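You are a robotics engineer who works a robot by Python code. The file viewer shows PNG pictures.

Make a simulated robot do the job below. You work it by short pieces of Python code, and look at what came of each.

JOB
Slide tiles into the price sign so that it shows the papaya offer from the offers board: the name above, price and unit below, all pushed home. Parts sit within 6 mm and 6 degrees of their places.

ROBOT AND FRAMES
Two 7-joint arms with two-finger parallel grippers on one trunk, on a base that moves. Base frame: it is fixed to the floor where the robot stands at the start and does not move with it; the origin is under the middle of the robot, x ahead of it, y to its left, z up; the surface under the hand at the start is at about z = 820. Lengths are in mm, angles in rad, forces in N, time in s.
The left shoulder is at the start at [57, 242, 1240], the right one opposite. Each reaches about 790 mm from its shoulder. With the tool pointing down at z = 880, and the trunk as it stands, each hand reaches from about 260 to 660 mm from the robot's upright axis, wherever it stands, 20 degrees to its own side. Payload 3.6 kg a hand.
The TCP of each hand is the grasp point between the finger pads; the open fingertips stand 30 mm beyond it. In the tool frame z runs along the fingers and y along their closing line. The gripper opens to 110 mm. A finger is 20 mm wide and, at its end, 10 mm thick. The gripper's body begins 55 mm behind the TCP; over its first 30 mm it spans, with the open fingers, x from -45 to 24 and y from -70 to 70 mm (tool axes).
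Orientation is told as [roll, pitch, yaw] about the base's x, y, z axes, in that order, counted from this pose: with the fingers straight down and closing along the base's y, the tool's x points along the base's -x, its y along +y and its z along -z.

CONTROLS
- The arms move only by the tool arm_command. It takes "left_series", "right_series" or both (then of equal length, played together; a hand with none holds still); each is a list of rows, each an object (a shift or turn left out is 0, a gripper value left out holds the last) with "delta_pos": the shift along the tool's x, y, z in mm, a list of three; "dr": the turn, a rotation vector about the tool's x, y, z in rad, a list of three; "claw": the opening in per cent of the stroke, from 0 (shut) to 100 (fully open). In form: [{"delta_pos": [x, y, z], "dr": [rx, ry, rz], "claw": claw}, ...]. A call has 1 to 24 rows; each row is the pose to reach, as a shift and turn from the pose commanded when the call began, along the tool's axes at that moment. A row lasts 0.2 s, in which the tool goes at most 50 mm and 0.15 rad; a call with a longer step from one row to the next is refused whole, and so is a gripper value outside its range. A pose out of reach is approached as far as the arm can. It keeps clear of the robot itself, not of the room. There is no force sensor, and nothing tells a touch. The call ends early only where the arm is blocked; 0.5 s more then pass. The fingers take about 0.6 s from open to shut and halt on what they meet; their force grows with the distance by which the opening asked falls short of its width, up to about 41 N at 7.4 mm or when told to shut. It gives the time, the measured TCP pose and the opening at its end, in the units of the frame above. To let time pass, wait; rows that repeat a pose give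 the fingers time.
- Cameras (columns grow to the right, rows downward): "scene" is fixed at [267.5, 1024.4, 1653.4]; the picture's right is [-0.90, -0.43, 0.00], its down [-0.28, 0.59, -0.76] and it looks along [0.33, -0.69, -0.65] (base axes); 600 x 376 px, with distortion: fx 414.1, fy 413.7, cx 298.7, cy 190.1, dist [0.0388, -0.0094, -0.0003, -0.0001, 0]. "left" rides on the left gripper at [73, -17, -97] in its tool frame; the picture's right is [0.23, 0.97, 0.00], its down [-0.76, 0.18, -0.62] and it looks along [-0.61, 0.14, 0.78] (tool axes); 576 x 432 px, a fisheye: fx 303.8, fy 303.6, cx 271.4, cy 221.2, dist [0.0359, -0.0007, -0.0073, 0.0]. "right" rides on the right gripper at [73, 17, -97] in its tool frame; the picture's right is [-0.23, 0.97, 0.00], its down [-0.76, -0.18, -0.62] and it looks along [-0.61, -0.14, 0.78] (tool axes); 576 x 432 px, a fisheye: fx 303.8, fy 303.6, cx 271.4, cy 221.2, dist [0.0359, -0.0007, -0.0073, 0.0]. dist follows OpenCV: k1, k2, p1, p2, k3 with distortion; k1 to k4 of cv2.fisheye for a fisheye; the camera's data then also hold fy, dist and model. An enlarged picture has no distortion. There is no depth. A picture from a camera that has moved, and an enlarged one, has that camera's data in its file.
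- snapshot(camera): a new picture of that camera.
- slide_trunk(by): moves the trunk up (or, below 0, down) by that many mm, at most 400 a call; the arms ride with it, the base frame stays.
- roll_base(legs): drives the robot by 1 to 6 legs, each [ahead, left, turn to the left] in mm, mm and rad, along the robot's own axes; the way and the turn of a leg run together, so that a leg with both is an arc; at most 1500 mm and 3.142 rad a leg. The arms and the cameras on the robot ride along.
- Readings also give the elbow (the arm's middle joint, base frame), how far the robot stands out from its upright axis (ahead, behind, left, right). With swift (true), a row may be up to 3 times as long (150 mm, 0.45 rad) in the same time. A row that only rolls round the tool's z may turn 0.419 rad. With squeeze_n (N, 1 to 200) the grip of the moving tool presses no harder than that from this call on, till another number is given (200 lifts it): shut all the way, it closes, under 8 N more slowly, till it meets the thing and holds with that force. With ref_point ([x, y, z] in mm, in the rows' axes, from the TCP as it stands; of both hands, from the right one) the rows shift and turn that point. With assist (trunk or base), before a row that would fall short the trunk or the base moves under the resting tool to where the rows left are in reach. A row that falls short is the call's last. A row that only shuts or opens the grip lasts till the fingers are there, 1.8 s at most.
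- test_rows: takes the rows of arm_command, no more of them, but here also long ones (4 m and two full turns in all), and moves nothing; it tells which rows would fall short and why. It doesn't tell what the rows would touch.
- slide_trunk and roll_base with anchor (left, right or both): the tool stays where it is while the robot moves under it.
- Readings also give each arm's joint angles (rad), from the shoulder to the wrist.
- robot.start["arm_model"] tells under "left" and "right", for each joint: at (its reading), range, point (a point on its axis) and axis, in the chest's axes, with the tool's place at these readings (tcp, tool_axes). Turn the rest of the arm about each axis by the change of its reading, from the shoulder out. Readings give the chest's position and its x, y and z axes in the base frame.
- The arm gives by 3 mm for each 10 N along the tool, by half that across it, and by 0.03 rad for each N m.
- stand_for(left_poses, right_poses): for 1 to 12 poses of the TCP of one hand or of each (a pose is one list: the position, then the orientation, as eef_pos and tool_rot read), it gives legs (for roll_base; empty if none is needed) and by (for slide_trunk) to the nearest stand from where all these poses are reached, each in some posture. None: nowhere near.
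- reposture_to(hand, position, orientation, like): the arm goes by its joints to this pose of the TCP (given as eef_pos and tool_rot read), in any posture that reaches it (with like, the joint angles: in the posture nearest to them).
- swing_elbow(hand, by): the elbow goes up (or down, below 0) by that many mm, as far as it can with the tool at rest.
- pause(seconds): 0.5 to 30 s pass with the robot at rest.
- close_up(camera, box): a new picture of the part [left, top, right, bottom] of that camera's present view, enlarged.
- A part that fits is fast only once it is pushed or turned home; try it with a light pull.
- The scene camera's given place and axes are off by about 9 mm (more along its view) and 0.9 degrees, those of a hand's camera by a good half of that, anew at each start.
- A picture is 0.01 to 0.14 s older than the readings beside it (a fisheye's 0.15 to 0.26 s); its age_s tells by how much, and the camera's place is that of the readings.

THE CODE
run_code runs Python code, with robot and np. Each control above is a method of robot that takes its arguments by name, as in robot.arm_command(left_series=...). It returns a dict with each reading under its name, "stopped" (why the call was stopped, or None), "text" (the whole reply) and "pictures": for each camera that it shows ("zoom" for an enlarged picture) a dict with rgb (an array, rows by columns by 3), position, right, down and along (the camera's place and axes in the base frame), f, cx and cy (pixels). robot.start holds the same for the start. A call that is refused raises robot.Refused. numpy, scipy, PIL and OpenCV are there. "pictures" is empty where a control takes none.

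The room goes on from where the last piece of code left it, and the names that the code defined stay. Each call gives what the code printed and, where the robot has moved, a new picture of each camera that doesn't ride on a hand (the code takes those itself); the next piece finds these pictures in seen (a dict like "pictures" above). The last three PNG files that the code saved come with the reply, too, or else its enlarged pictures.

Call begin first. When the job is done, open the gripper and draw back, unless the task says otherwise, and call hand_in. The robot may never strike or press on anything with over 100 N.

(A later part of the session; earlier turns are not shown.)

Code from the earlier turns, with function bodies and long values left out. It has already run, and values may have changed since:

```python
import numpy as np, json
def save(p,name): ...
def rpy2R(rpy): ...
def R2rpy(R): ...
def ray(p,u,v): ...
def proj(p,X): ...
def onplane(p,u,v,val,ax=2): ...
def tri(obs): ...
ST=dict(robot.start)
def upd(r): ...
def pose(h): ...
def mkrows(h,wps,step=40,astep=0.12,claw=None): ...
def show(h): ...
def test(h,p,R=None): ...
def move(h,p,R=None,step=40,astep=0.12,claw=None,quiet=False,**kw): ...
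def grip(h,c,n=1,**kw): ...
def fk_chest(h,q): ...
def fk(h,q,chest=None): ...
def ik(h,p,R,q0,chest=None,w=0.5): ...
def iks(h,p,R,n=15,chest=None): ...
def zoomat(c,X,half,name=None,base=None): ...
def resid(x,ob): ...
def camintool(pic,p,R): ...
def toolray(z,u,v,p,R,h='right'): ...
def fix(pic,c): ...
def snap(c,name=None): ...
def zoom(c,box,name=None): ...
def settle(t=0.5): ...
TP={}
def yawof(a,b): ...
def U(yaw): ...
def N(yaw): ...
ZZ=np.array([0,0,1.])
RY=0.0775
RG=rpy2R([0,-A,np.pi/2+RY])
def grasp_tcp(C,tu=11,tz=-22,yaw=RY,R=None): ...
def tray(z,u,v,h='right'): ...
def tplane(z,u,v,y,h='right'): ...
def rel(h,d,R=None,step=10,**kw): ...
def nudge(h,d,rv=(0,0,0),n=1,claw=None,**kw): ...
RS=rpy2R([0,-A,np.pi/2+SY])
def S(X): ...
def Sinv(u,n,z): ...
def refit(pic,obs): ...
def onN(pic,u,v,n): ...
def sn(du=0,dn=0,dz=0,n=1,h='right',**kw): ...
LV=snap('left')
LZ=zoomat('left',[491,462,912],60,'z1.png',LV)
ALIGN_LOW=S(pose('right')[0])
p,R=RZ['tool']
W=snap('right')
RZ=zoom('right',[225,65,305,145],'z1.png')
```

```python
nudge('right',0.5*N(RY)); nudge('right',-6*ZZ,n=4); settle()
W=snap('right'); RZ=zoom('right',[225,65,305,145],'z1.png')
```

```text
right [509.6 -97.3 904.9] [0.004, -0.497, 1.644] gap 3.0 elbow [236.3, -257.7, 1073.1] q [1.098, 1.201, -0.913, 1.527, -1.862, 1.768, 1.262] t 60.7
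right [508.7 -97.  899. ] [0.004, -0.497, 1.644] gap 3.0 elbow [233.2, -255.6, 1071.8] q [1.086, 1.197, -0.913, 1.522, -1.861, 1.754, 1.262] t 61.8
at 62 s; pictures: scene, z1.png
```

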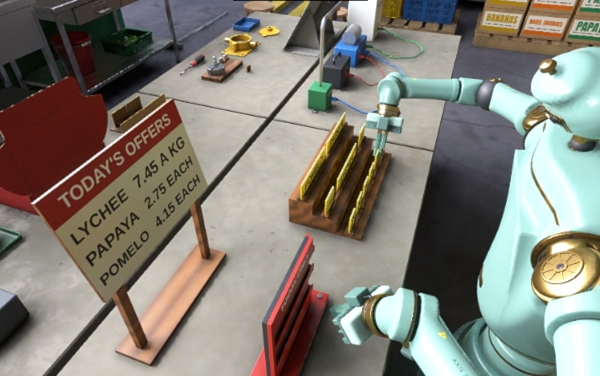

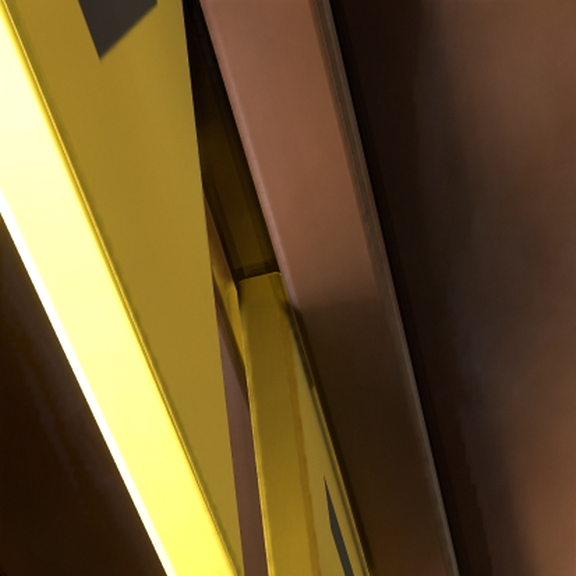

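```python
nudge('right',-5*ZZ,n=3)
grip('right',14)
nudge('right',-11*U(RY),n=2); settle()
W=snap('right','r.png'); RZ=zoom('right',[205,80,345,250],'z1.png')
```

```text
right [509.4 -97.9 892.9] [0.004, -0.497, 1.644] gap 3.0 elbow [236.1, -253.9, 1069.4] q [1.077, 1.192, -0.915, 1.515, -1.859, 1.744, 1.257] t 63.1
gap 14.9 None
right [ 508.4 -108.9  892.5] [0.006, -0.496, 1.652] gap 14.9 elbow [232.0, -253.7, 1066.2] q [1.084, 1.199, -0.922, 1.484, -1.855, 1.763, 1.206] t 65.0
at 65 s; pictures: scene, r.png, z1.png
```

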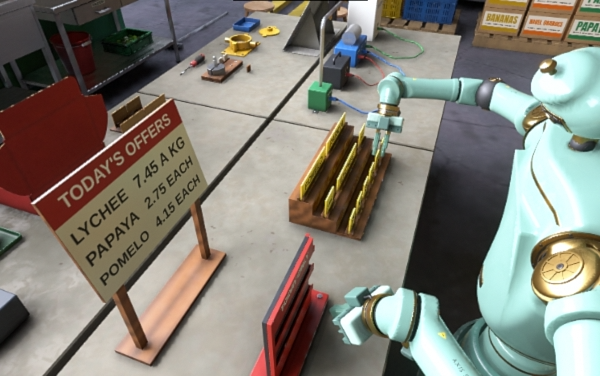

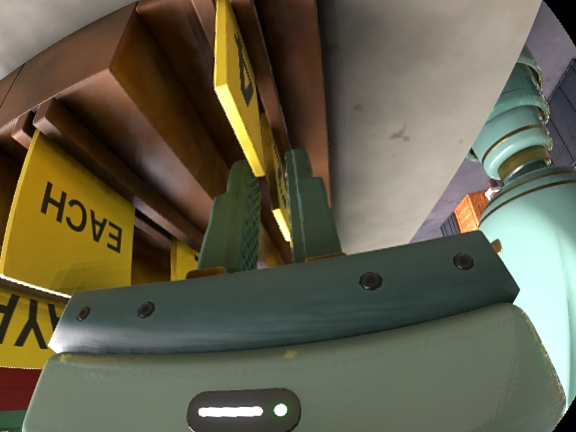

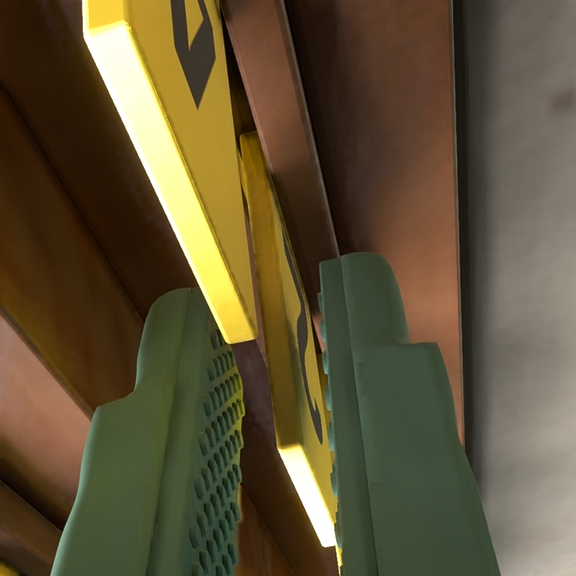

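```python
def relgrip(z,uvs,zz,yaw=RY):
    p,R=z['tool']; lead=p+R@[-10,0,30]
    for uv in uvs:
        X=onplane(z,*uv,zz); d=X-lead; print(X,'tool',R.T@(X-p),'from lead corner u,n,z',np.array([d@U(yaw),d@N(yaw),d[2]]))
relgrip(RZ,[(277,448),(300,443),(322,546),(241,136),(256,131)],887.5)
relgrip(RZ,[(241,136),(256,131)],828)
```

```text
[510.02 -95.05 887.5 ] tool [-9.38 -2.68 10.98] from lead corner u,n,z [-9.58  2.81 16.43]
[506.62 -95.54 887.5 ] tool [-9.19  0.76 10.89] from lead corner u,n,z [-9.81 -0.62 16.43]
[506.71 -50.14 887.5 ] tool [-48.99  -3.12  32.41] from lead corner u,n,z [35.45  2.98 16.43]
[ 505.95 -156.72  887.5 ] tool [ 44.39   6.53 -18.07] from lead corner u,n,z [-70.75  -6.02  16.43]
[ 504.62 -156.99  887.5 ] tool [ 44.53   7.87 -18.15] from lead corner u,n,z [-70.92  -7.37  16.43]
[509.59 -94.24 828.  ] tool [18.19 -2.58 63.71] from lead corner u,n,z [ -8.74   2.44 -43.07]
[506.93 -94.78 828.  ] tool [18.48  0.12 63.57] from lead corner u,n,z [ -9.07  -0.26 -43.07]
at 65 s; pictures: none, as the robot has not moved
```

```python
nudge('right',1.0*N(RY))
grip('right',0); settle(); show('right')
nudge('right',[0,0,25],n=4)
nudge('right',[0,0,70],n=3); settle()
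W=snap('right'); H2=zoom('right',[220,70,340,190],'z2.png')
print(ST['right_finger_gap'])
```

```text
right [ 509.3 -108.2  894.1] [0.005, -0.496, 1.652] gap 14.9 elbow [235.5, -255.0, 1075.0] q [1.087, 1.197, -0.922, 1.48, -1.859, 1.765, 1.206] t 66.1
gap 2.7 None
right [ 509.6 -108.2  893.8] [0.006, -0.496, 1.652] gap 2.7 elbow [235.2, -255.6, 1071.0] q [1.087, 1.196, -0.923, 1.477, -1.859, 1.766, 1.204] t 67.1
right [ 510.9 -108.   918.8] [0.003, -0.496, 1.653] gap 2.7 elbow [236.0, -254.1, 1080.7] q [1.14, 1.208, -0.92, 1.496, -1.873, 1.829, 1.208] t 68.3
right [ 510.8 -107.9  988.5] [0.005, -0.497, 1.653] gap 2.7 elbow [244.1, -256.8, 1100.6] q [1.306, 1.22, -0.92, 1.511, -1.93, 2.028, 1.192] t 69.4
2.7
at 70 s; pictures: scene, z2.png
```

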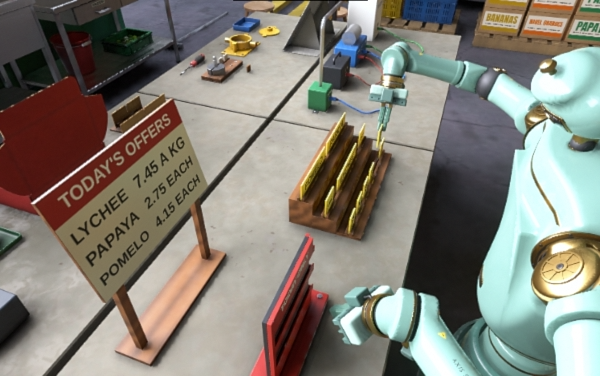

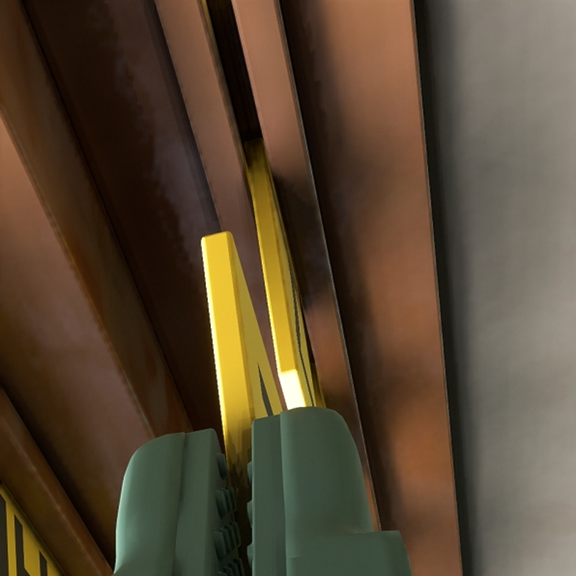

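```python
def to_mouth(u,z,n=0.6):
    p=pose('right')[0]
    if p[1]<0: move('right',[505,0,max(1020,p[2])],RS,quiet=True)
    move('right',Sinv(min(u-15,-85),n,1020),RS,quiet=True)
    move('right',Sinv(u-8,n,z),RS,quiet=True)
    move('right',Sinv(u,n,z),RS,step=5); settle()
    print('S',S(pose('right')[0]))
def look_low():
    global LV,LZ,RZ
    LV=snap('left'); LZ=zoom('left',LBOX,'z1.png'); RZ=zoom('right',[220,70,340,190],'z2.png')
u_,v_=proj(LV,[491,462,912])[0]; LBOX=[u_-60,v_-60,u_+60,v_+60]; print(LBOX)
to_mouth(-65,943.5); look_low()
```

```text
[np.float64(129.76130340024832), np.float64(107.80662762842326), np.float64(249.76130340024832), np.float64(227.80662762842326)]
right [496.7 414.4 943.1] [-0.006, -0.501, 1.658] gap 2.7 elbow [383.8, 70.4, 1043.2] q [1.388, -0.003, -1.126, 1.299, -2.382, 1.684, 2.213] t 75.4
S [-66.4    0.03 943.1 ]
at 76 s; pictures: scene, z1.png, z2.png
```

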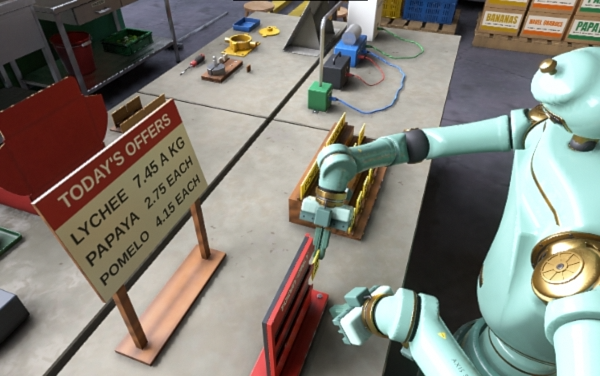

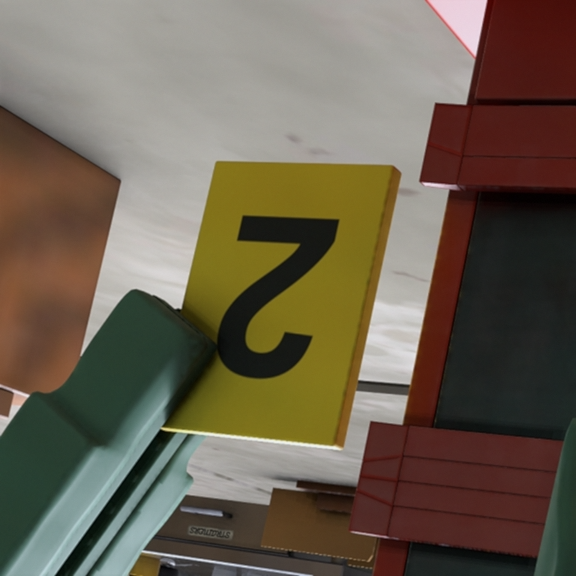

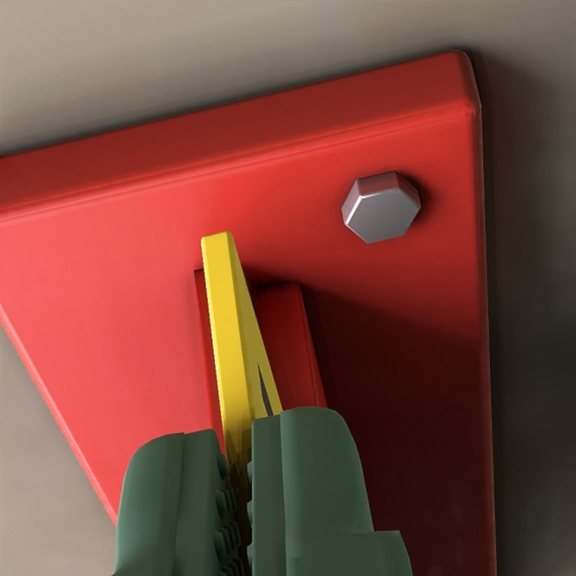

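```python
LOBS={'A2':(434,103),'A5':(419,182),'B5':(370,421),'B7':(349,532)}
def measure(Lpts,Rpt,robs,lobs=None,extra=()):
    qL=refit(LZ,lobs or LOBS); qR=refit(RZ,robs)
    X,e=tri([(qL,*Lpts[0]),(qR,*Rpt)]); print('tri',S(X),e); n=S(X)[1]
    P=[onN(qL,*uv,n) for uv in Lpts]
    for x in P: print(x)
    print('centre n',n+1.5,'centre z at lead',(P[1][2]+P[2][2])/2,'slope',(P[1][2]-P[0][2])/(P[1][0]-P[0][0]))
    for uv in extra: print('finger',onN(qL,*uv,n-2))
measure([(216,161),(393,165),(337,446)],(231,232),{'P1':(194,270),'P3':(300,283)},extra=[(217,348)])
```

```text
refit [ 1.14 -2.66 -0.05] res 1.0
refit [-0.15  0.84 -0.1 ] res 1.0
tri [-53.28  -1.58 879.96] [0.05, 0.05]
[-53.22  -1.58 880.01]
[ -9.54  -1.58 880.21]
[ -9.31  -1.58 939.19]
centre n -0.07549137238602288 centre z at lead 909.7008240207897 slope 0.004628232845864084
finger [-40.86  -3.58 921.74]
at 76 s; pictures: none, as the robot has not moved
```

```python
sn(22,0,0.6,n=6); settle(); look_low()
```

```text
right [495.  437.6 943.7] [-0.006, -0.501, 1.66] gap 2.7 elbow [381.3, 90.1, 1046.8] q [1.403, -0.075, -1.131, 1.216, -2.386, 1.665, 2.215] t 77.3
  S [-43.04   0.15 943.7 ]
at 78 s; pictures: scene, z1.png, z2.png
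```

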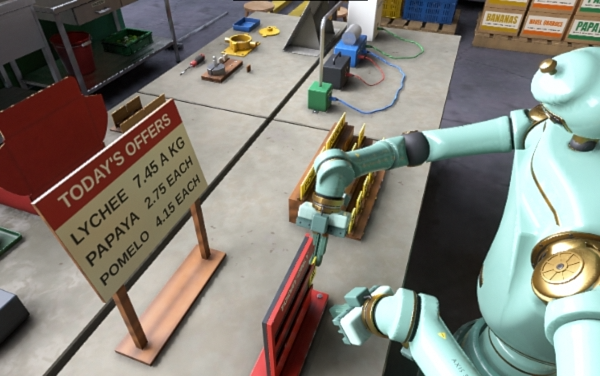

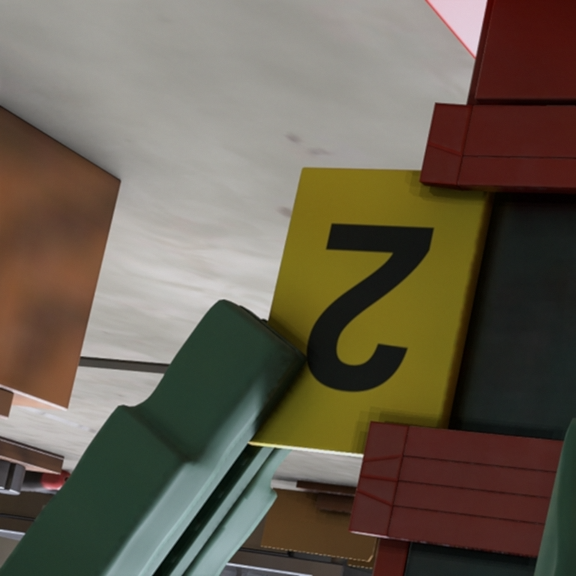

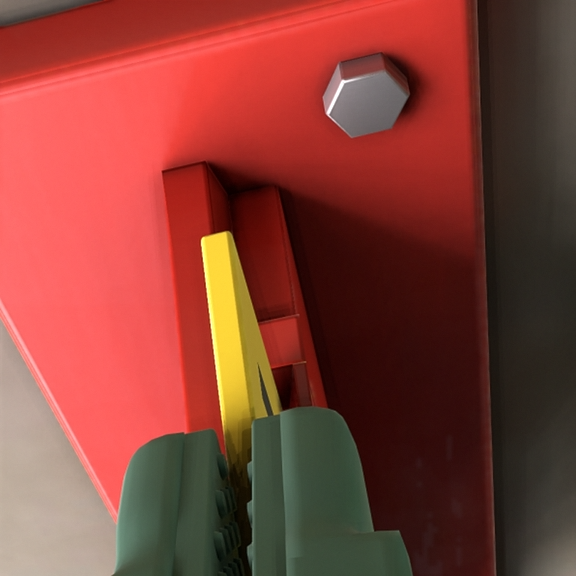

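```python
sn(17.5,0,0,n=5); settle(); look_low()
qL=refit(LZ,LOBS)
```

```text
right [494.2 456.4 944.2] [-0.006, -0.501, 1.658] gap 2.7 elbow [377.6, 108.1, 1051.8] q [1.415, -0.131, -1.134, 1.145, -2.388, 1.648, 2.211] t 79.2
  S [-24.24   0.81 944.2 ]
refit [ 1.13 -2.73 -0.05] res 1.0
at 80 s; pictures: scene, z1.png, z2.png
```

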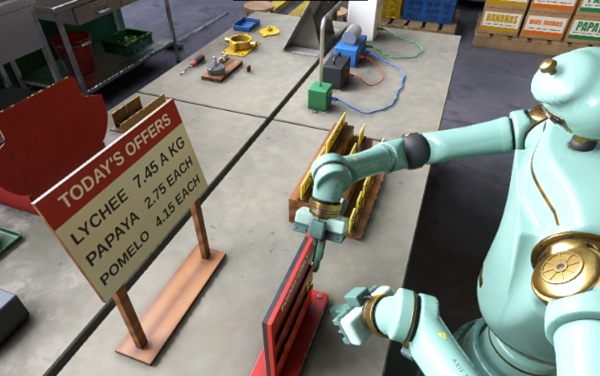

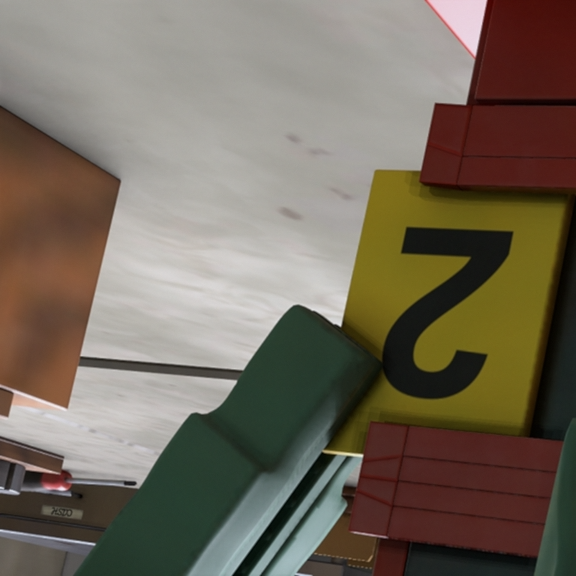

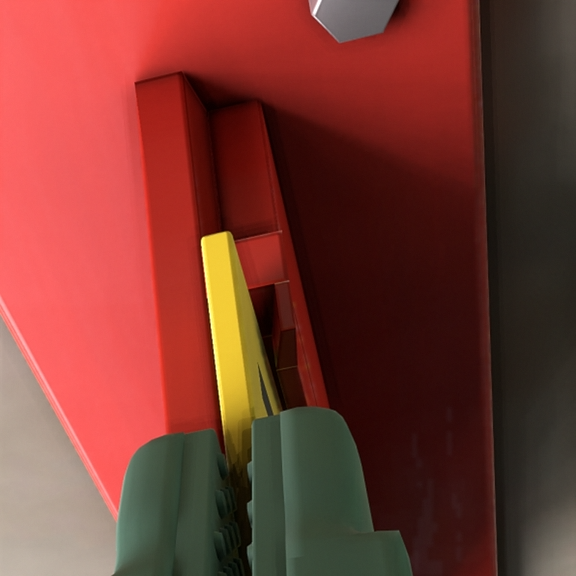

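```python
print(onN(qL,375,170,-1.5),onN(qL,382,368,-3.5))
grip('right',10)
sn(-20,n=3); settle(); look_low()
```

```text
[-13.58  -1.5  881.33] [ -1.48  -3.5  923.25]
gap 10.6 None
right [495.3 433.8 942.4] [-0.004, -0.5, 1.659] gap 10.6 elbow [381.6, 86.1, 1047.3] q [1.401, -0.065, -1.133, 1.225, -2.382, 1.663, 2.215] t 81.5
  S [-46.85   0.15 942.4 ]
at 82 s; pictures: scene, z1.png, z2.png
```

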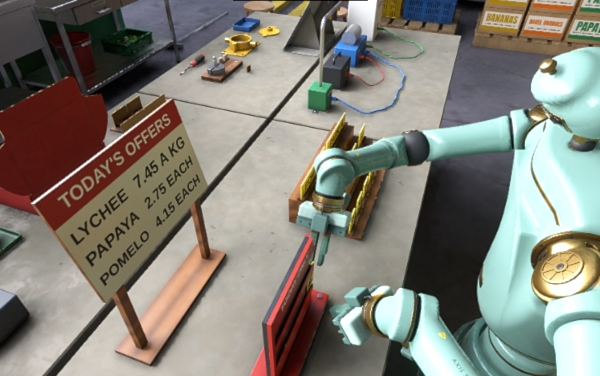

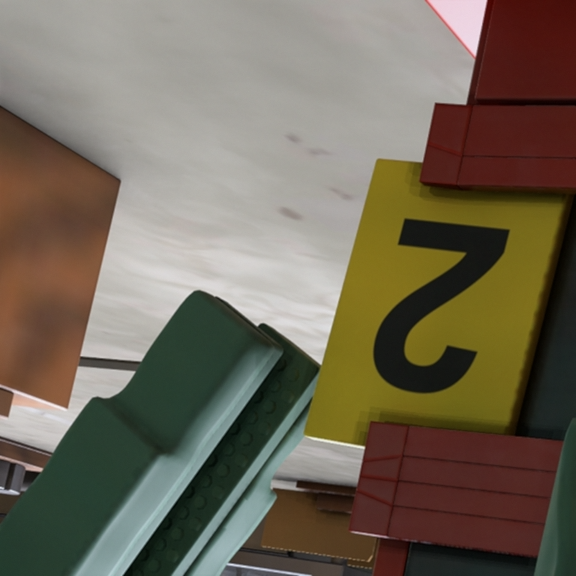

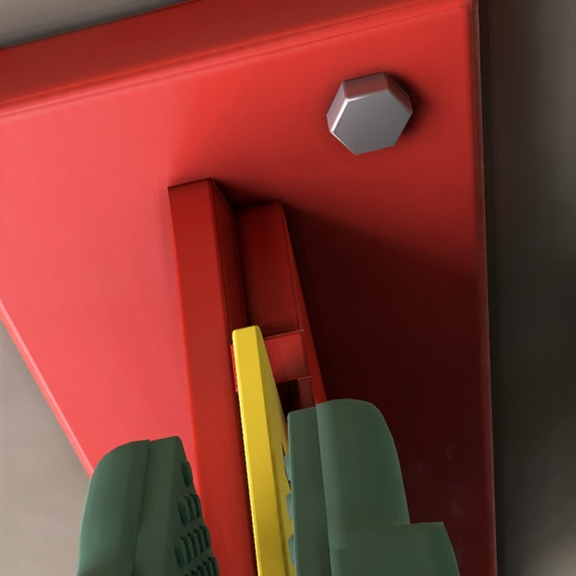

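```python
sn(-5,0,-15,n=2)
grip('right',0)
sn(25,0,0,n=8); settle(); look_low()
```

```text
right [496.  429.  927.2] [-0.004, -0.5, 1.659] gap 10.6 elbow [381.0, 80.4, 1035.9] q [1.372, -0.047, -1.14, 1.234, -2.388, 1.642, 2.211] t 82.8
  S [-51.69   0.47 927.2 ]
gap 0.0 None
right [494.2 454.7 927.8] [-0.002, -0.499, 1.659] gap 0.0 elbow [372.3, 109.3, 1043.0] q [1.389, -0.131, -1.145, 1.134, -2.389, 1.62, 2.208] t 85.3
  S [-25.93   0.68 927.8 ]
at 86 s; pictures: scene, z1.png, z2.png
```

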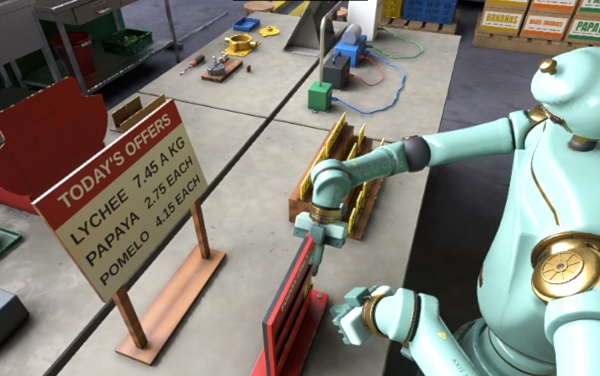

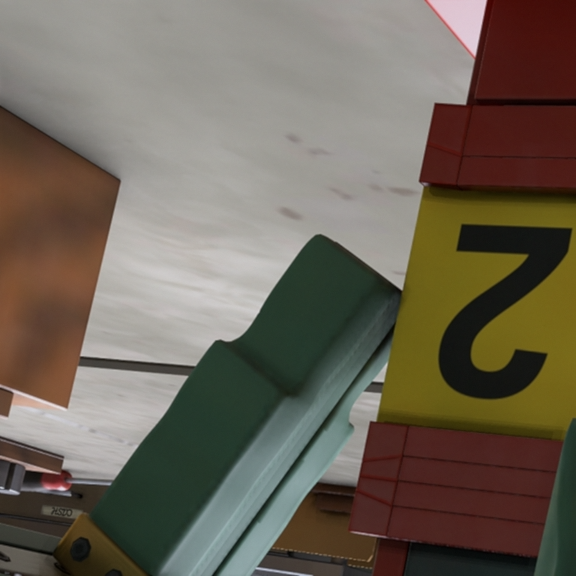

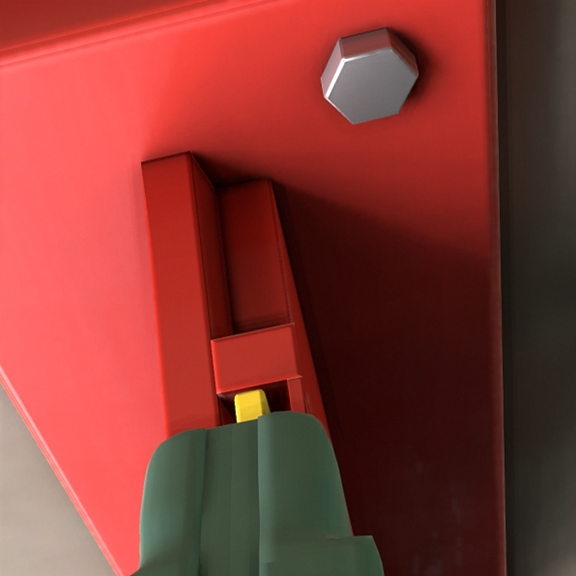

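```python
qV=dict(LV); qV['position']=refit(LZ,LOBS)['position']
ZE=zoom('left',[385,105,505,265],'z1.png'); ZE['position']=qV['position']
sn(-50,n=2)
move('right',Sinv(-90,0,1010),RS)
C7=(TP['7 Rf']+TP['7 Rb'])/2+np.array([0.2,0.5,-1]); print(C7)
def gpose(C,over=9.0,dz=-16.5,yaw=RY,R=None):
    R=RG if R is None else R
    return np.array(C)+over*U(yaw)+dz*ZZ-R@[-10,0,30]
G=gpose(C7); print(G)
move('right',[G[0],G[1]+60,1010],RG)
move('right',G+ZZ*45,RG,claw=15)
move('right',G,RG,step=15); settle()
W=snap('right'); RZ=zoom('right',[205,80,345,250],'z2.png')
```

```text
refit [ 1.11 -2.67 -0.04] res 1.0
right [498.  406.2 928.3] [-0.004, -0.5, 1.659] gap 0.0 elbow [384.7, 60.1, 1035.1] q [1.361, 0.031, -1.14, 1.323, -2.374, 1.655, 2.217] t 86.7
  S [-74.58   0.69 928.3 ]
right [ 497.3  389.7 1010. ] [-0.006, -0.502, 1.647] gap 0.0 elbow [391.3, 47.5, 1073.5] q [1.501, 0.063, -1.073, 1.388, -2.337, 1.817, 2.224] t 87.7
[503.27 -20.53 887.66]
[504.37 -34.65 892.69]
right [ 504.6   25.  1011.3] [0.009, -0.499, 1.642] gap 0.0 elbow [287.5, -222.7, 1085.1] q [1.349, 1.026, -0.899, 1.752, -1.969, 1.957, 1.648] t 90.2
right [505.5 -34.3 937.4] [0.002, -0.505, 1.655] gap 16.4 elbow [250.9, -242.8, 1071.1] q [1.161, 1.138, -0.897, 1.676, -1.904, 1.798, 1.464] t 91.2
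right [505.4 -35.1 892.8] [-0.001, -0.495, 1.647] gap 16.4 elbow [248.2, -242.4, 1055.3] q [1.065, 1.126, -0.906, 1.66, -1.908, 1.684, 1.473] t 92.3
at 93 s; pictures: scene, z1.png, z2.png
```

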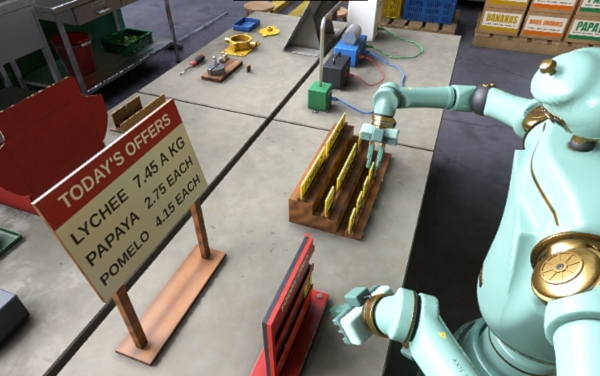

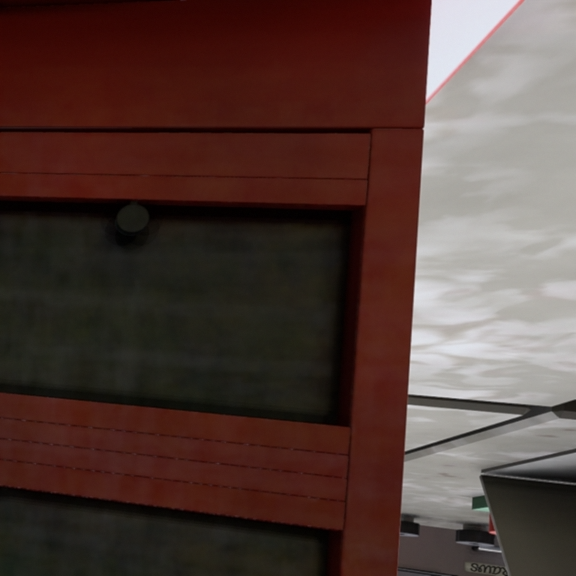

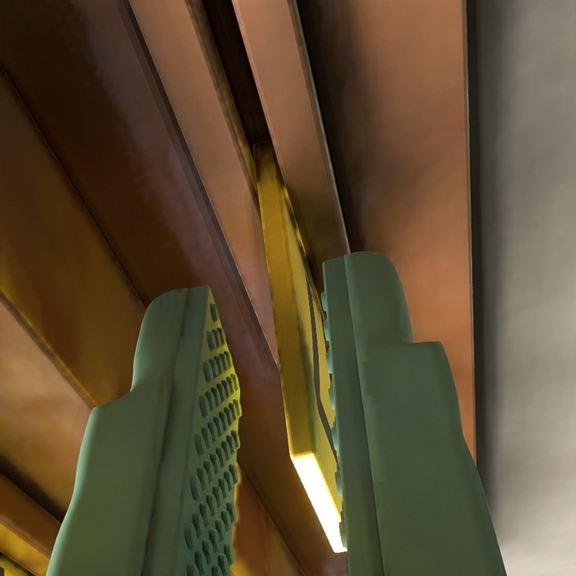

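```python
for uv in ((366,206),(350,427),(345,529),(133,217)): print(onN(ZE,*uv,-5.5))
relgrip(RZ,[(291,457),(314,452),(334,552)],887.5)
```

```text
[206.89  -5.5  886.76]
[206.44  -5.5  935.56]
[206.65  -5.5  956.91]
[161.77  -5.5  890.85]
[505.1  -18.72 887.5 ] tool [-11.75  -0.73  12.48] from lead corner u,n,z [-6.78  0.71 16.25]
[501.66 -19.23 887.5 ] tool [-11.53   2.75  12.36] from lead corner u,n,z [-7.02 -2.77 16.25]
[501.84  26.18 887.5 ] tool [-51.37  -0.87  33.87] from lead corner u,n,z [38.24  0.93 16.25]
at 93 s; pictures: none, as the robot has not moved
```

```python
def take():
    grip('right',0); settle(); show('right')
    nudge('right',[0,0,25],n=4)
    nudge('right',[0,0,70],n=3); print('gap',ST['right_finger_gap'])
nudge('right',-1.0*N(RY)+1.5*U(RY))
take()
to_mouth(-69,943.5,0.3); look_low()
```

```text
right [503.1 -35.5 891.8] [0.001, -0.495, 1.646] gap 16.4 elbow [249.0, -242.2, 1055.1] q [1.063, 1.127, -0.904, 1.665, -1.908, 1.681, 1.478] t 93.5
gap 2.8 None
right [503.4 -33.3 893.4] [0.002, -0.495, 1.646] gap 2.8 elbow [247.9, -242.6, 1055.2] q [1.066, 1.126, -0.906, 1.663, -1.909, 1.686, 1.477] t 94.5
right [501.6 -34.3 917.8] [0.001, -0.494, 1.646] gap 2.8 elbow [246.6, -246.1, 1064.6] q [1.112, 1.141, -0.897, 1.686, -1.909, 1.742, 1.485] t 95.6
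right [504.3 -34.3 986.9] [0.001, -0.495, 1.646] gap 2.8 elbow [256.3, -246.4, 1088.5] q [1.271, 1.152, -0.887, 1.703, -1.923, 1.922, 1.484] t 96.8
gap 2.8
right [498.  412.8 942.7] [-0.001, -0.499, 1.647] gap 2.8 elbow [385.0, 69.1, 1041.0] q [1.388, -0.002, -1.117, 1.299, -2.393, 1.696, 2.217] t 101.5
S [-68.08   1.   942.9 ]
at 102 s; pictures: scene, z1.png, z2.png
```

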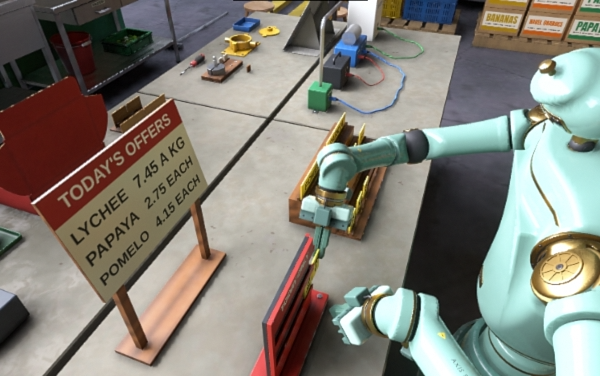

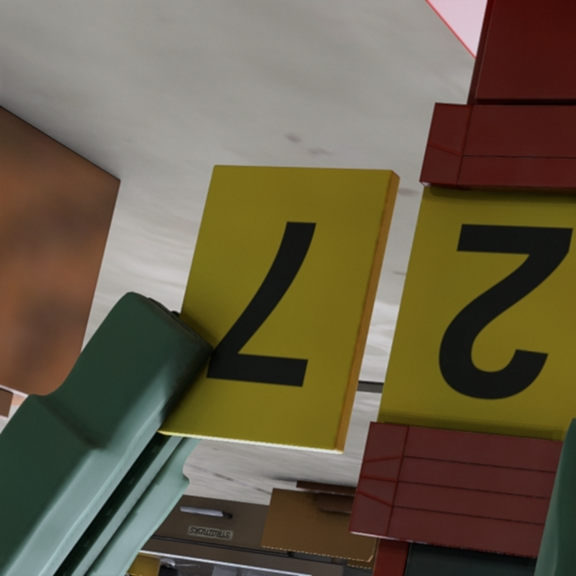

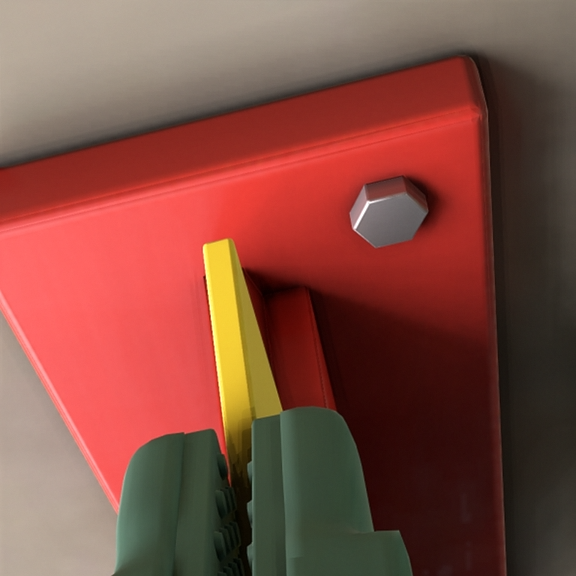

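```python
measure([(214,165),(391,170),(336,450)],(233,238),{'P1':(203,276),'P3':(308,286)},extra=[(214,351)])
```

```text
refit [ 0.76 -2.5   0.07] res 0.9
refit [-0.57  0.95  0.35] res 0.6
tri [-54.13  -0.94 880.57] [0.05, 0.05]
[-54.07  -0.94 880.62]
[-10.2   -0.94 880.99]
[ -9.79  -0.94 939.87]
centre n 0.5649990052350472 centre z at lead 910.4296699668321 slope 0.008471426718717897
finger [-41.97  -2.94 922.22]
at 102 s; pictures: none, as the robot has not moved
```

```python
sn(22,-0.4,0,n=8); settle(); look_low()
```

```text
right [493.4 434.6 943. ] [0.0, -0.499, 1.647] gap 2.8 elbow [384.6, 89.0, 1041.6] q [1.4, -0.07, -1.122, 1.227, -2.398, 1.679, 2.224] t 104.1
  S [-45.91  -1.68 943.  ]
at 105 s; pictures: scene, z1.png, z2.png
```

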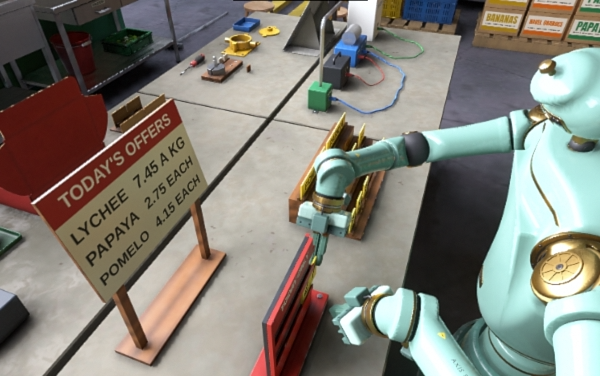

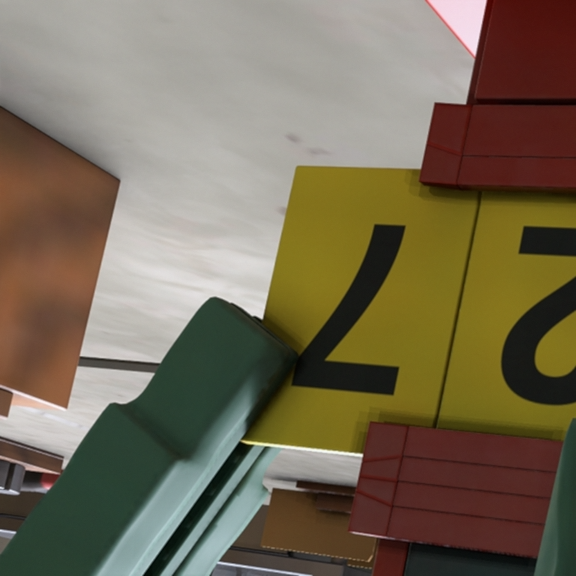

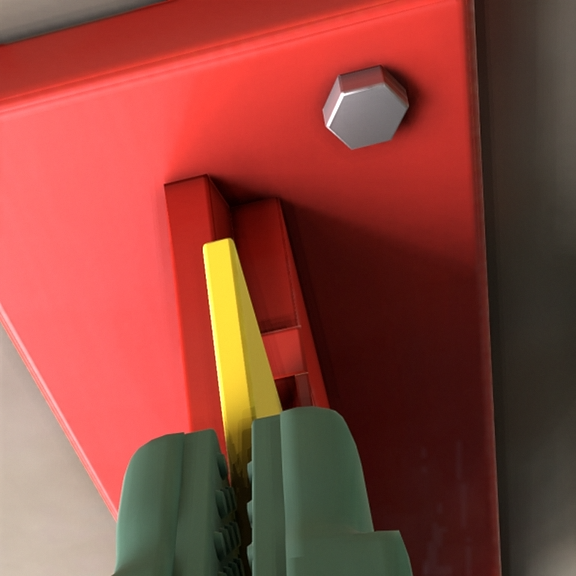

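```python
sn(19.3,0,0,n=6); settle()
LZa=zoom('left',LBOX,'z3.png')
grip('right',10)
sn(-25,n=4); settle(); look_low()
```

```text
right [493.5 453.3 943.4] [-0.003, -0.498, 1.645] gap 2.8 elbow [378.3, 109.2, 1047.0] q [1.412, -0.129, -1.126, 1.152, -2.4, 1.66, 2.218] t 106.1
  S [-27.27  -0.13 943.4 ]
gap 10.7 None
right [495.6 428.8 943.8] [0.0, -0.499, 1.645] gap 10.7 elbow [382.8, 81.3, 1043.5] q [1.398, -0.049, -1.124, 1.251, -2.393, 1.681, 2.225] t 108.5
  S [-51.86   0.06 943.8 ]
at 109 s; pictures: scene, z3.png, z1.png, z2.png
```

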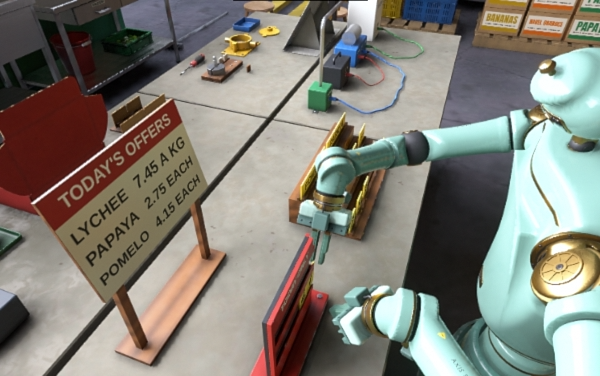

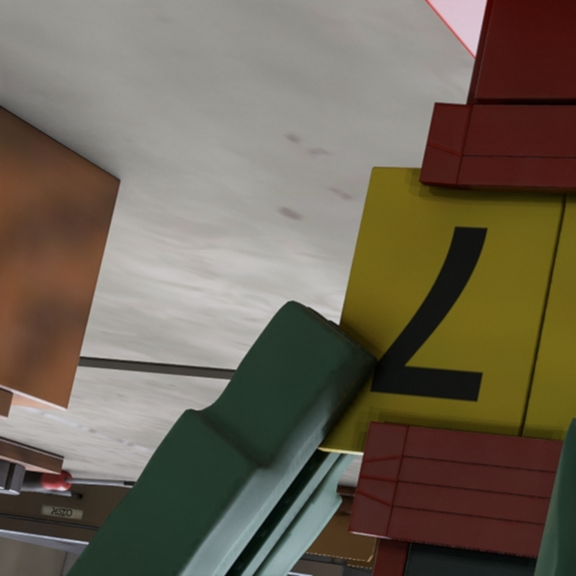

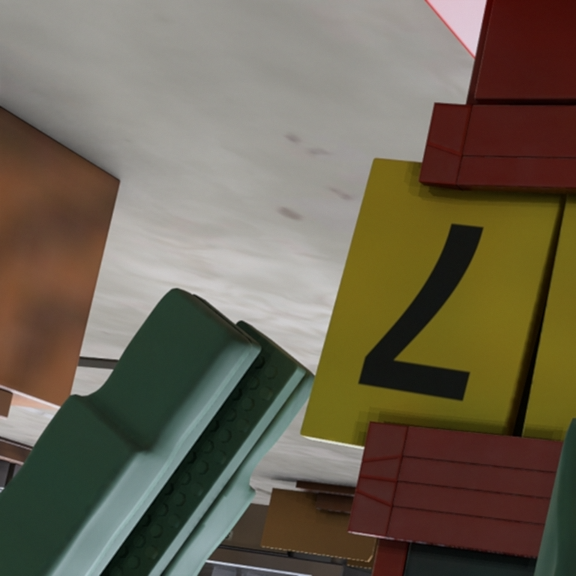

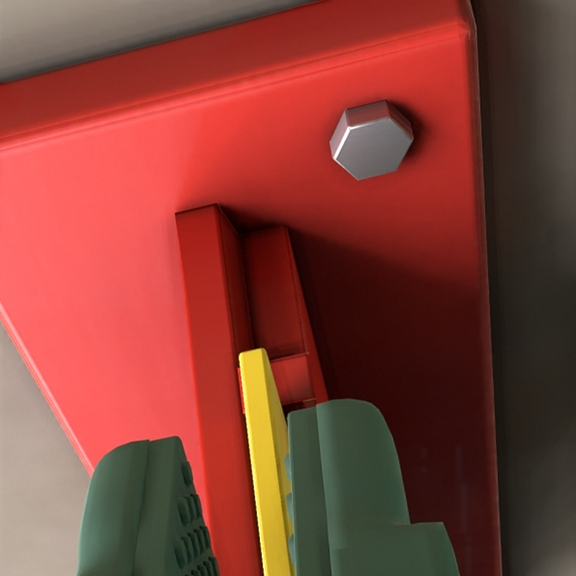

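```python
def flush(d=25.5,dz=-15):
    sn(0,0,dz,n=2); grip('right',0); sn(d,0,0,n=9); settle()
flush(); zoom('left',LBOX,'z1.png')
sn(-50,n=2)
move('right',Sinv(-90,0,1010),RS)
C5=np.array([503.4,-19.6,887.6])+148*U(RY)
G=gpose(C5); print(G)
move('right',[G[0],G[1]+40,1010],RG)
move('right',G+ZZ*45,RG,claw=15); settle()
W=snap('right','r.png'); RZ=zoom('right',[205,40,345,210],'z2.png')
print(proj(RZ,[C5,C5+44.5*U(RY)]))
```

```text
right [494.6 429.7 927.4] [0.001, -0.499, 1.645] gap 10.7 elbow [377.7, 84.7, 1035.2] q [1.37, -0.049, -1.133, 1.244, -2.4, 1.655, 2.224] t 109.9
  S [-50.89  -0.87 927.4 ]
gap 0.0 None
right [493.9 454.  928.1] [-0.001, -0.497, 1.647] gap 0.0 elbow [374.0, 104.8, 1042.0] q [1.388, -0.133, -1.138, 1.138, -2.402, 1.63, 2.217] t 112.4
  S [-26.61   0.33 928.1 ]
right [497.8 403.6 927.1] [-0.001, -0.5, 1.645] gap 0.0 elbow [384.0, 54.5, 1027.2] q [1.358, 0.031, -1.131, 1.328, -2.386, 1.667, 2.222] t 113.7
  S [-77.16   0.29 927.1 ]
right [ 498.6  392.7 1011.7] [0.003, -0.507, 1.652] gap 0.0 elbow [396.9, 52.0, 1075.7] q [1.513, 0.058, -1.084, 1.368, -2.309, 1.803, 2.22] t 114.8
[493.04 113.84 892.63]
right [ 493.4  152.5 1010.8] [0.0, -0.5, 1.647] gap 0.0 elbow [342.4, -153.4, 1064.1] q [1.372, 0.733, -0.925, 1.843, -2.117, 1.916, 1.997] t 116.5
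right [493.  114.2 937.6] [0.002, -0.5, 1.647] gap 16.2 elbow [308.8, -185.3, 1033.8] q [1.185, 0.845, -0.92, 1.854, -2.108, 1.772, 1.902] t 117.5
[[261.92 346.07]
 [305.02 475.56]]
at 118 s; pictures: scene, z1.png, r.png, z2.png
```

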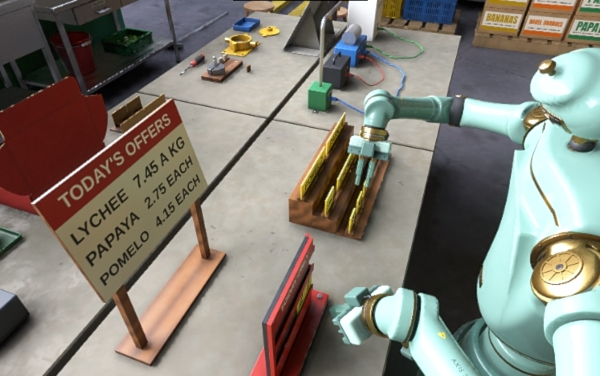

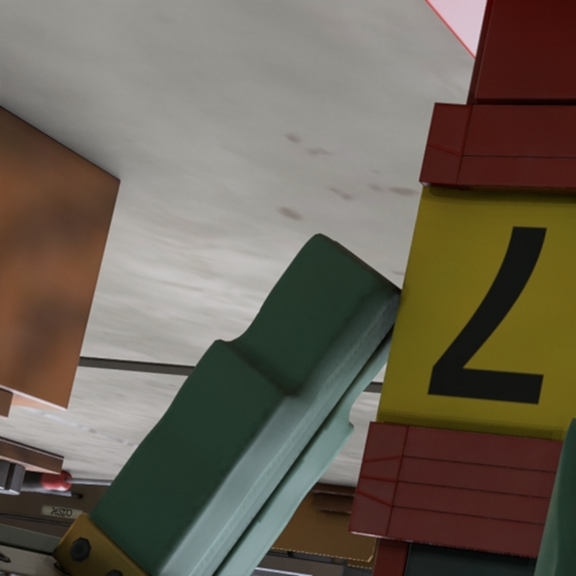

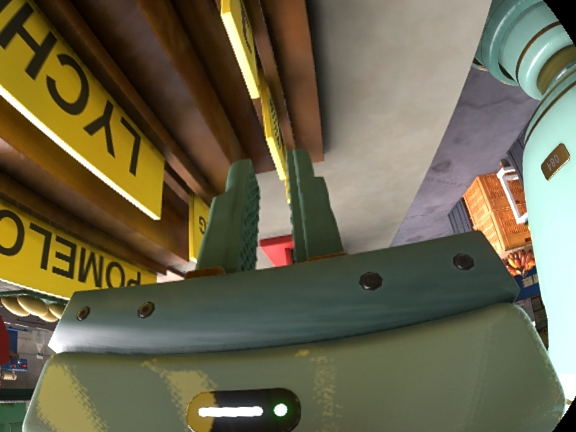

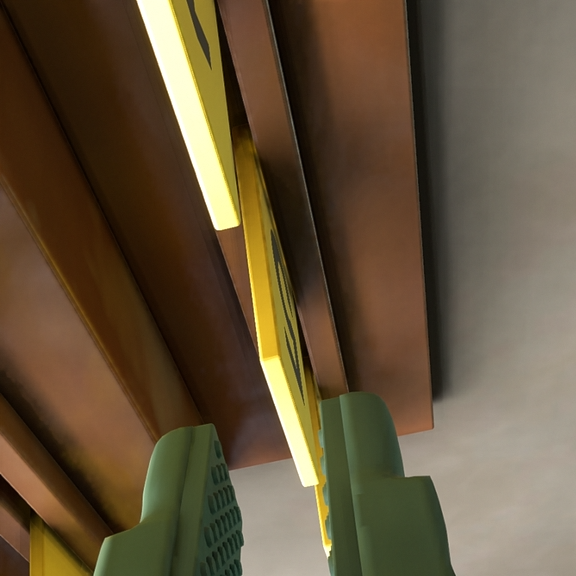

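```python
relgrip(RZ,[(260,360),(280,356),(303,486),(319,484)],887.5)
C5=(onplane(RZ,260,360,887.5)+onplane(RZ,280,356,887.5))/2
G=gpose(C5,over=8.0); print(C5,G)
move('right',G,RG,step=15); settle()
W=snap('right'); RZ=zoom('right',[205,80,345,250],'z2.png')
```

```text
[492.8  131.64 887.5 ] tool [ 9.08 -1.33 52.41] from lead corner u,n,z [ -6.09   1.25 -28.8 ]
[489.16 131.49 887.5 ] tool [ 8.98  2.3  52.47] from lead corner u,n,z [ -5.97  -2.38 -28.8 ]
[489.36 176.69 887.5 ] tool [-30.63  -1.36  73.95] from lead corner u,n,z [ 39.08   1.32 -28.8 ]
[485.75 176.93 887.5 ] tool [-31.07   2.22  74.2 ] from lead corner u,n,z [ 39.6   -2.26 -28.8 ]
[490.98 131.57 887.5 ] [492.15 116.45 892.53]
right [491.5 115.6 891.6] [-0.01, -0.5, 1.651] gap 16.2 elbow [297.5, -183.3, 1015.2] q [1.089, 0.836, -0.935, 1.833, -2.138, 1.67, 1.892] t 119.3
at 120 s; pictures: scene, z2.png
```

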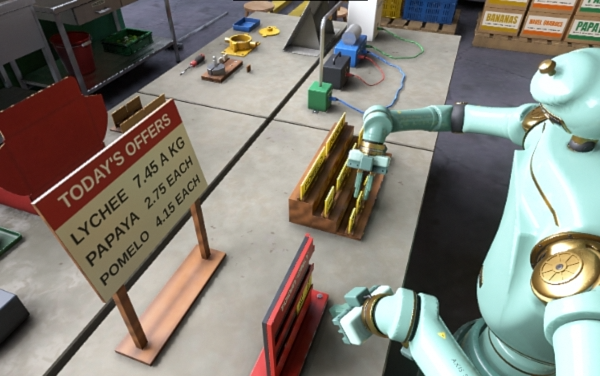

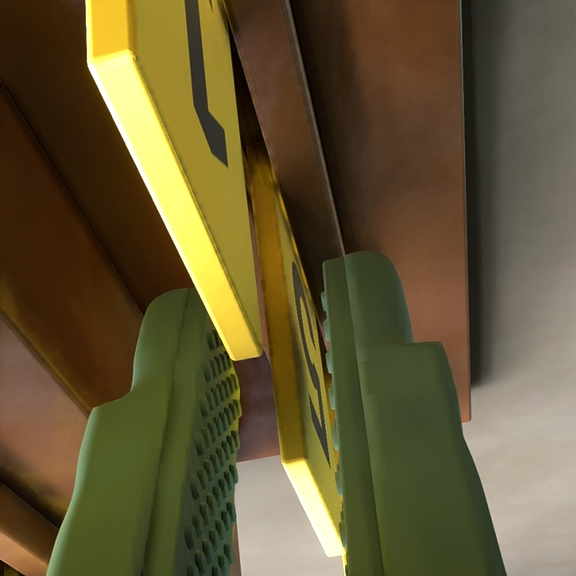

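```python
relgrip(RZ,[(282,462),(305,457),(329,557)],887.5)
p,R=RZ['tool']; Cc=(onplane(RZ,282,462,887.5)+onplane(RZ,305,457,887.5))/2; d=gpose(Cc,over=7.8,R=R)-p; print(d)
d[2]=0
nudge('right',d)
take()
to_mouth(-69,943.5,0.0); look_low()
```

```text
[492.67 131.01 887.5 ] tool [-11.47  -2.3   11.08] from lead corner u,n,z [-7.78  2.13 17.33]
[489.24 130.46 887.5 ] tool [-11.23   1.17  10.91] from lead corner u,n,z [-8.07 -1.33 17.33]
[489.09 177.29 887.5 ] tool [-52.21  -2.21  33.33] from lead corner u,n,z [38.64  2.14 17.33]
[ 0.41 -0.1   0.83]
right [491.6 115.5 891.3] [-0.01, -0.5, 1.651] gap 16.2 elbow [300.9, -179.4, 1012.5] q [1.091, 0.836, -0.935, 1.831, -2.138, 1.672, 1.892] t 120.3
gap 2.6 None
right [491.5 115.6 891. ] [-0.001, -0.5, 1.648] gap 2.6 elbow [300.9, -179.4, 1012.5] q [1.093, 0.834, -0.937, 1.827, -2.136, 1.674, 1.888] t 121.4
right [491.8 115.7 916.3] [-0.007, -0.501, 1.653] gap 2.6 elbow [305.2, -181.9, 1026.5] q [1.141, 0.841, -0.927, 1.848, -2.124, 1.723, 1.901] t 122.6
right [491.9 116.2 986.7] [-0.004, -0.5, 1.651] gap 2.6 elbow [319.4, -185.2, 1055.8] q [1.295, 0.841, -0.906, 1.866, -2.08, 1.868, 1.918] t 123.6
gap 2.6
right [496.9 412.1 945.1] [0.002, -0.496, 1.645] gap 2.6 elbow [385.8, 66.4, 1040.3] q [1.393, 0.007, -1.129, 1.306, -2.372, 1.688, 2.224] t 127.4
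S [-68.58  -0.34 945.3 ]
at 128 s; pictures: scene, z1.png, z2.png
```

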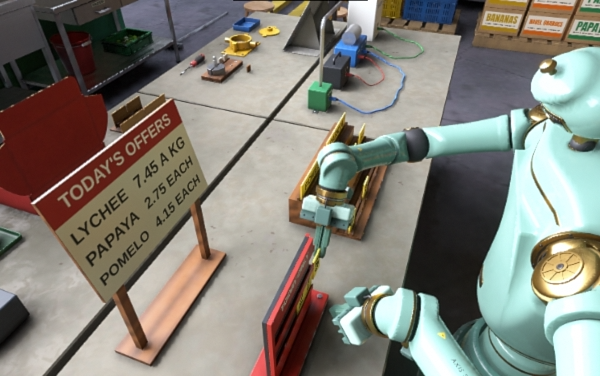

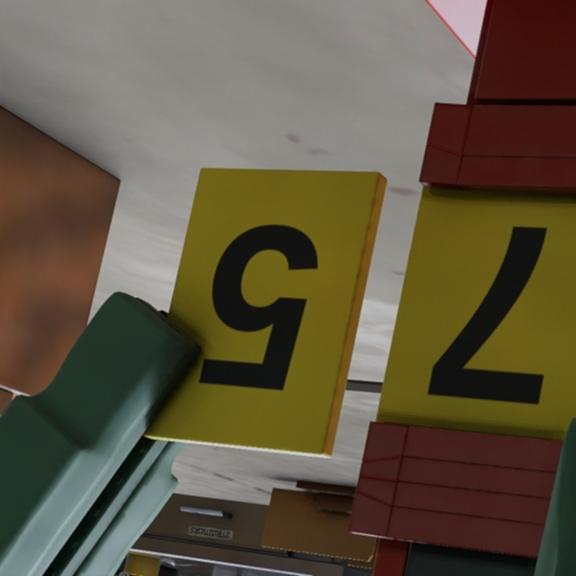

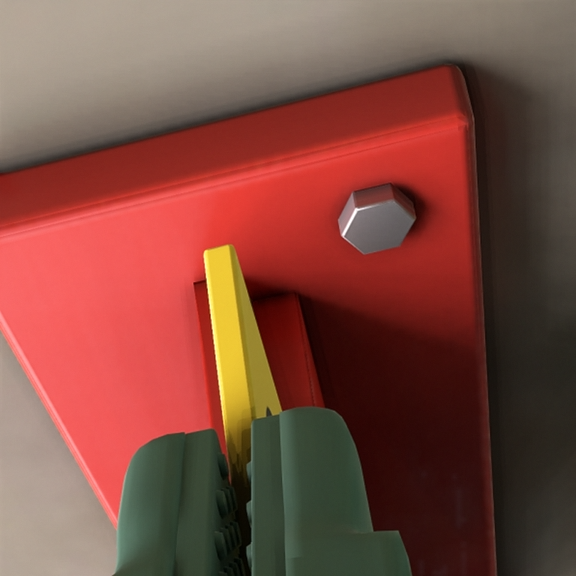

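```python
measure([(201,168),(378,172),(323,454)],(233,244),{'P1':(194,283),'P3':(298,294)},extra=[(201,350)])
```

```text
refit [ 0.72 -2.14  0.  ] res 0.9
refit [-0.32 -0.22 -0.96] res 0.9
tri [-55.9   -2.56 882.05] [0.1, 0.1]
[-55.79  -2.56 882.14]
[-12.01  -2.56 882.26]
[-11.42  -2.56 941.24]
centre n -1.0626178765809753 centre z at lead 911.7513179536281 slope 0.0026475050176967647
finger [-43.82  -4.56 922.68]
at 128 s; pictures: none, as the robot has not moved
```

```python
sn(5,1.0,-1.2,n=2)
sn(19,0,0,n=7); settle(); look_low()
```

```text
right [497.  417.2 944.5] [0.002, -0.496, 1.645] gap 2.6 elbow [384.3, 72.4, 1039.7] q [1.396, -0.01, -1.131, 1.283, -2.372, 1.682, 2.22] t 128.7
  S [-63.54   0.55 944.5 ]
right [495.3 435.  942.8] [0.006, -0.494, 1.647] gap 2.6 elbow [380.3, 90.7, 1047.9] q [1.408, -0.07, -1.138, 1.213, -2.375, 1.667, 2.22] t 130.3
  S [-45.66   0.24 942.8 ]
at 131 s; pictures: scene, z1.png, z2.png
```

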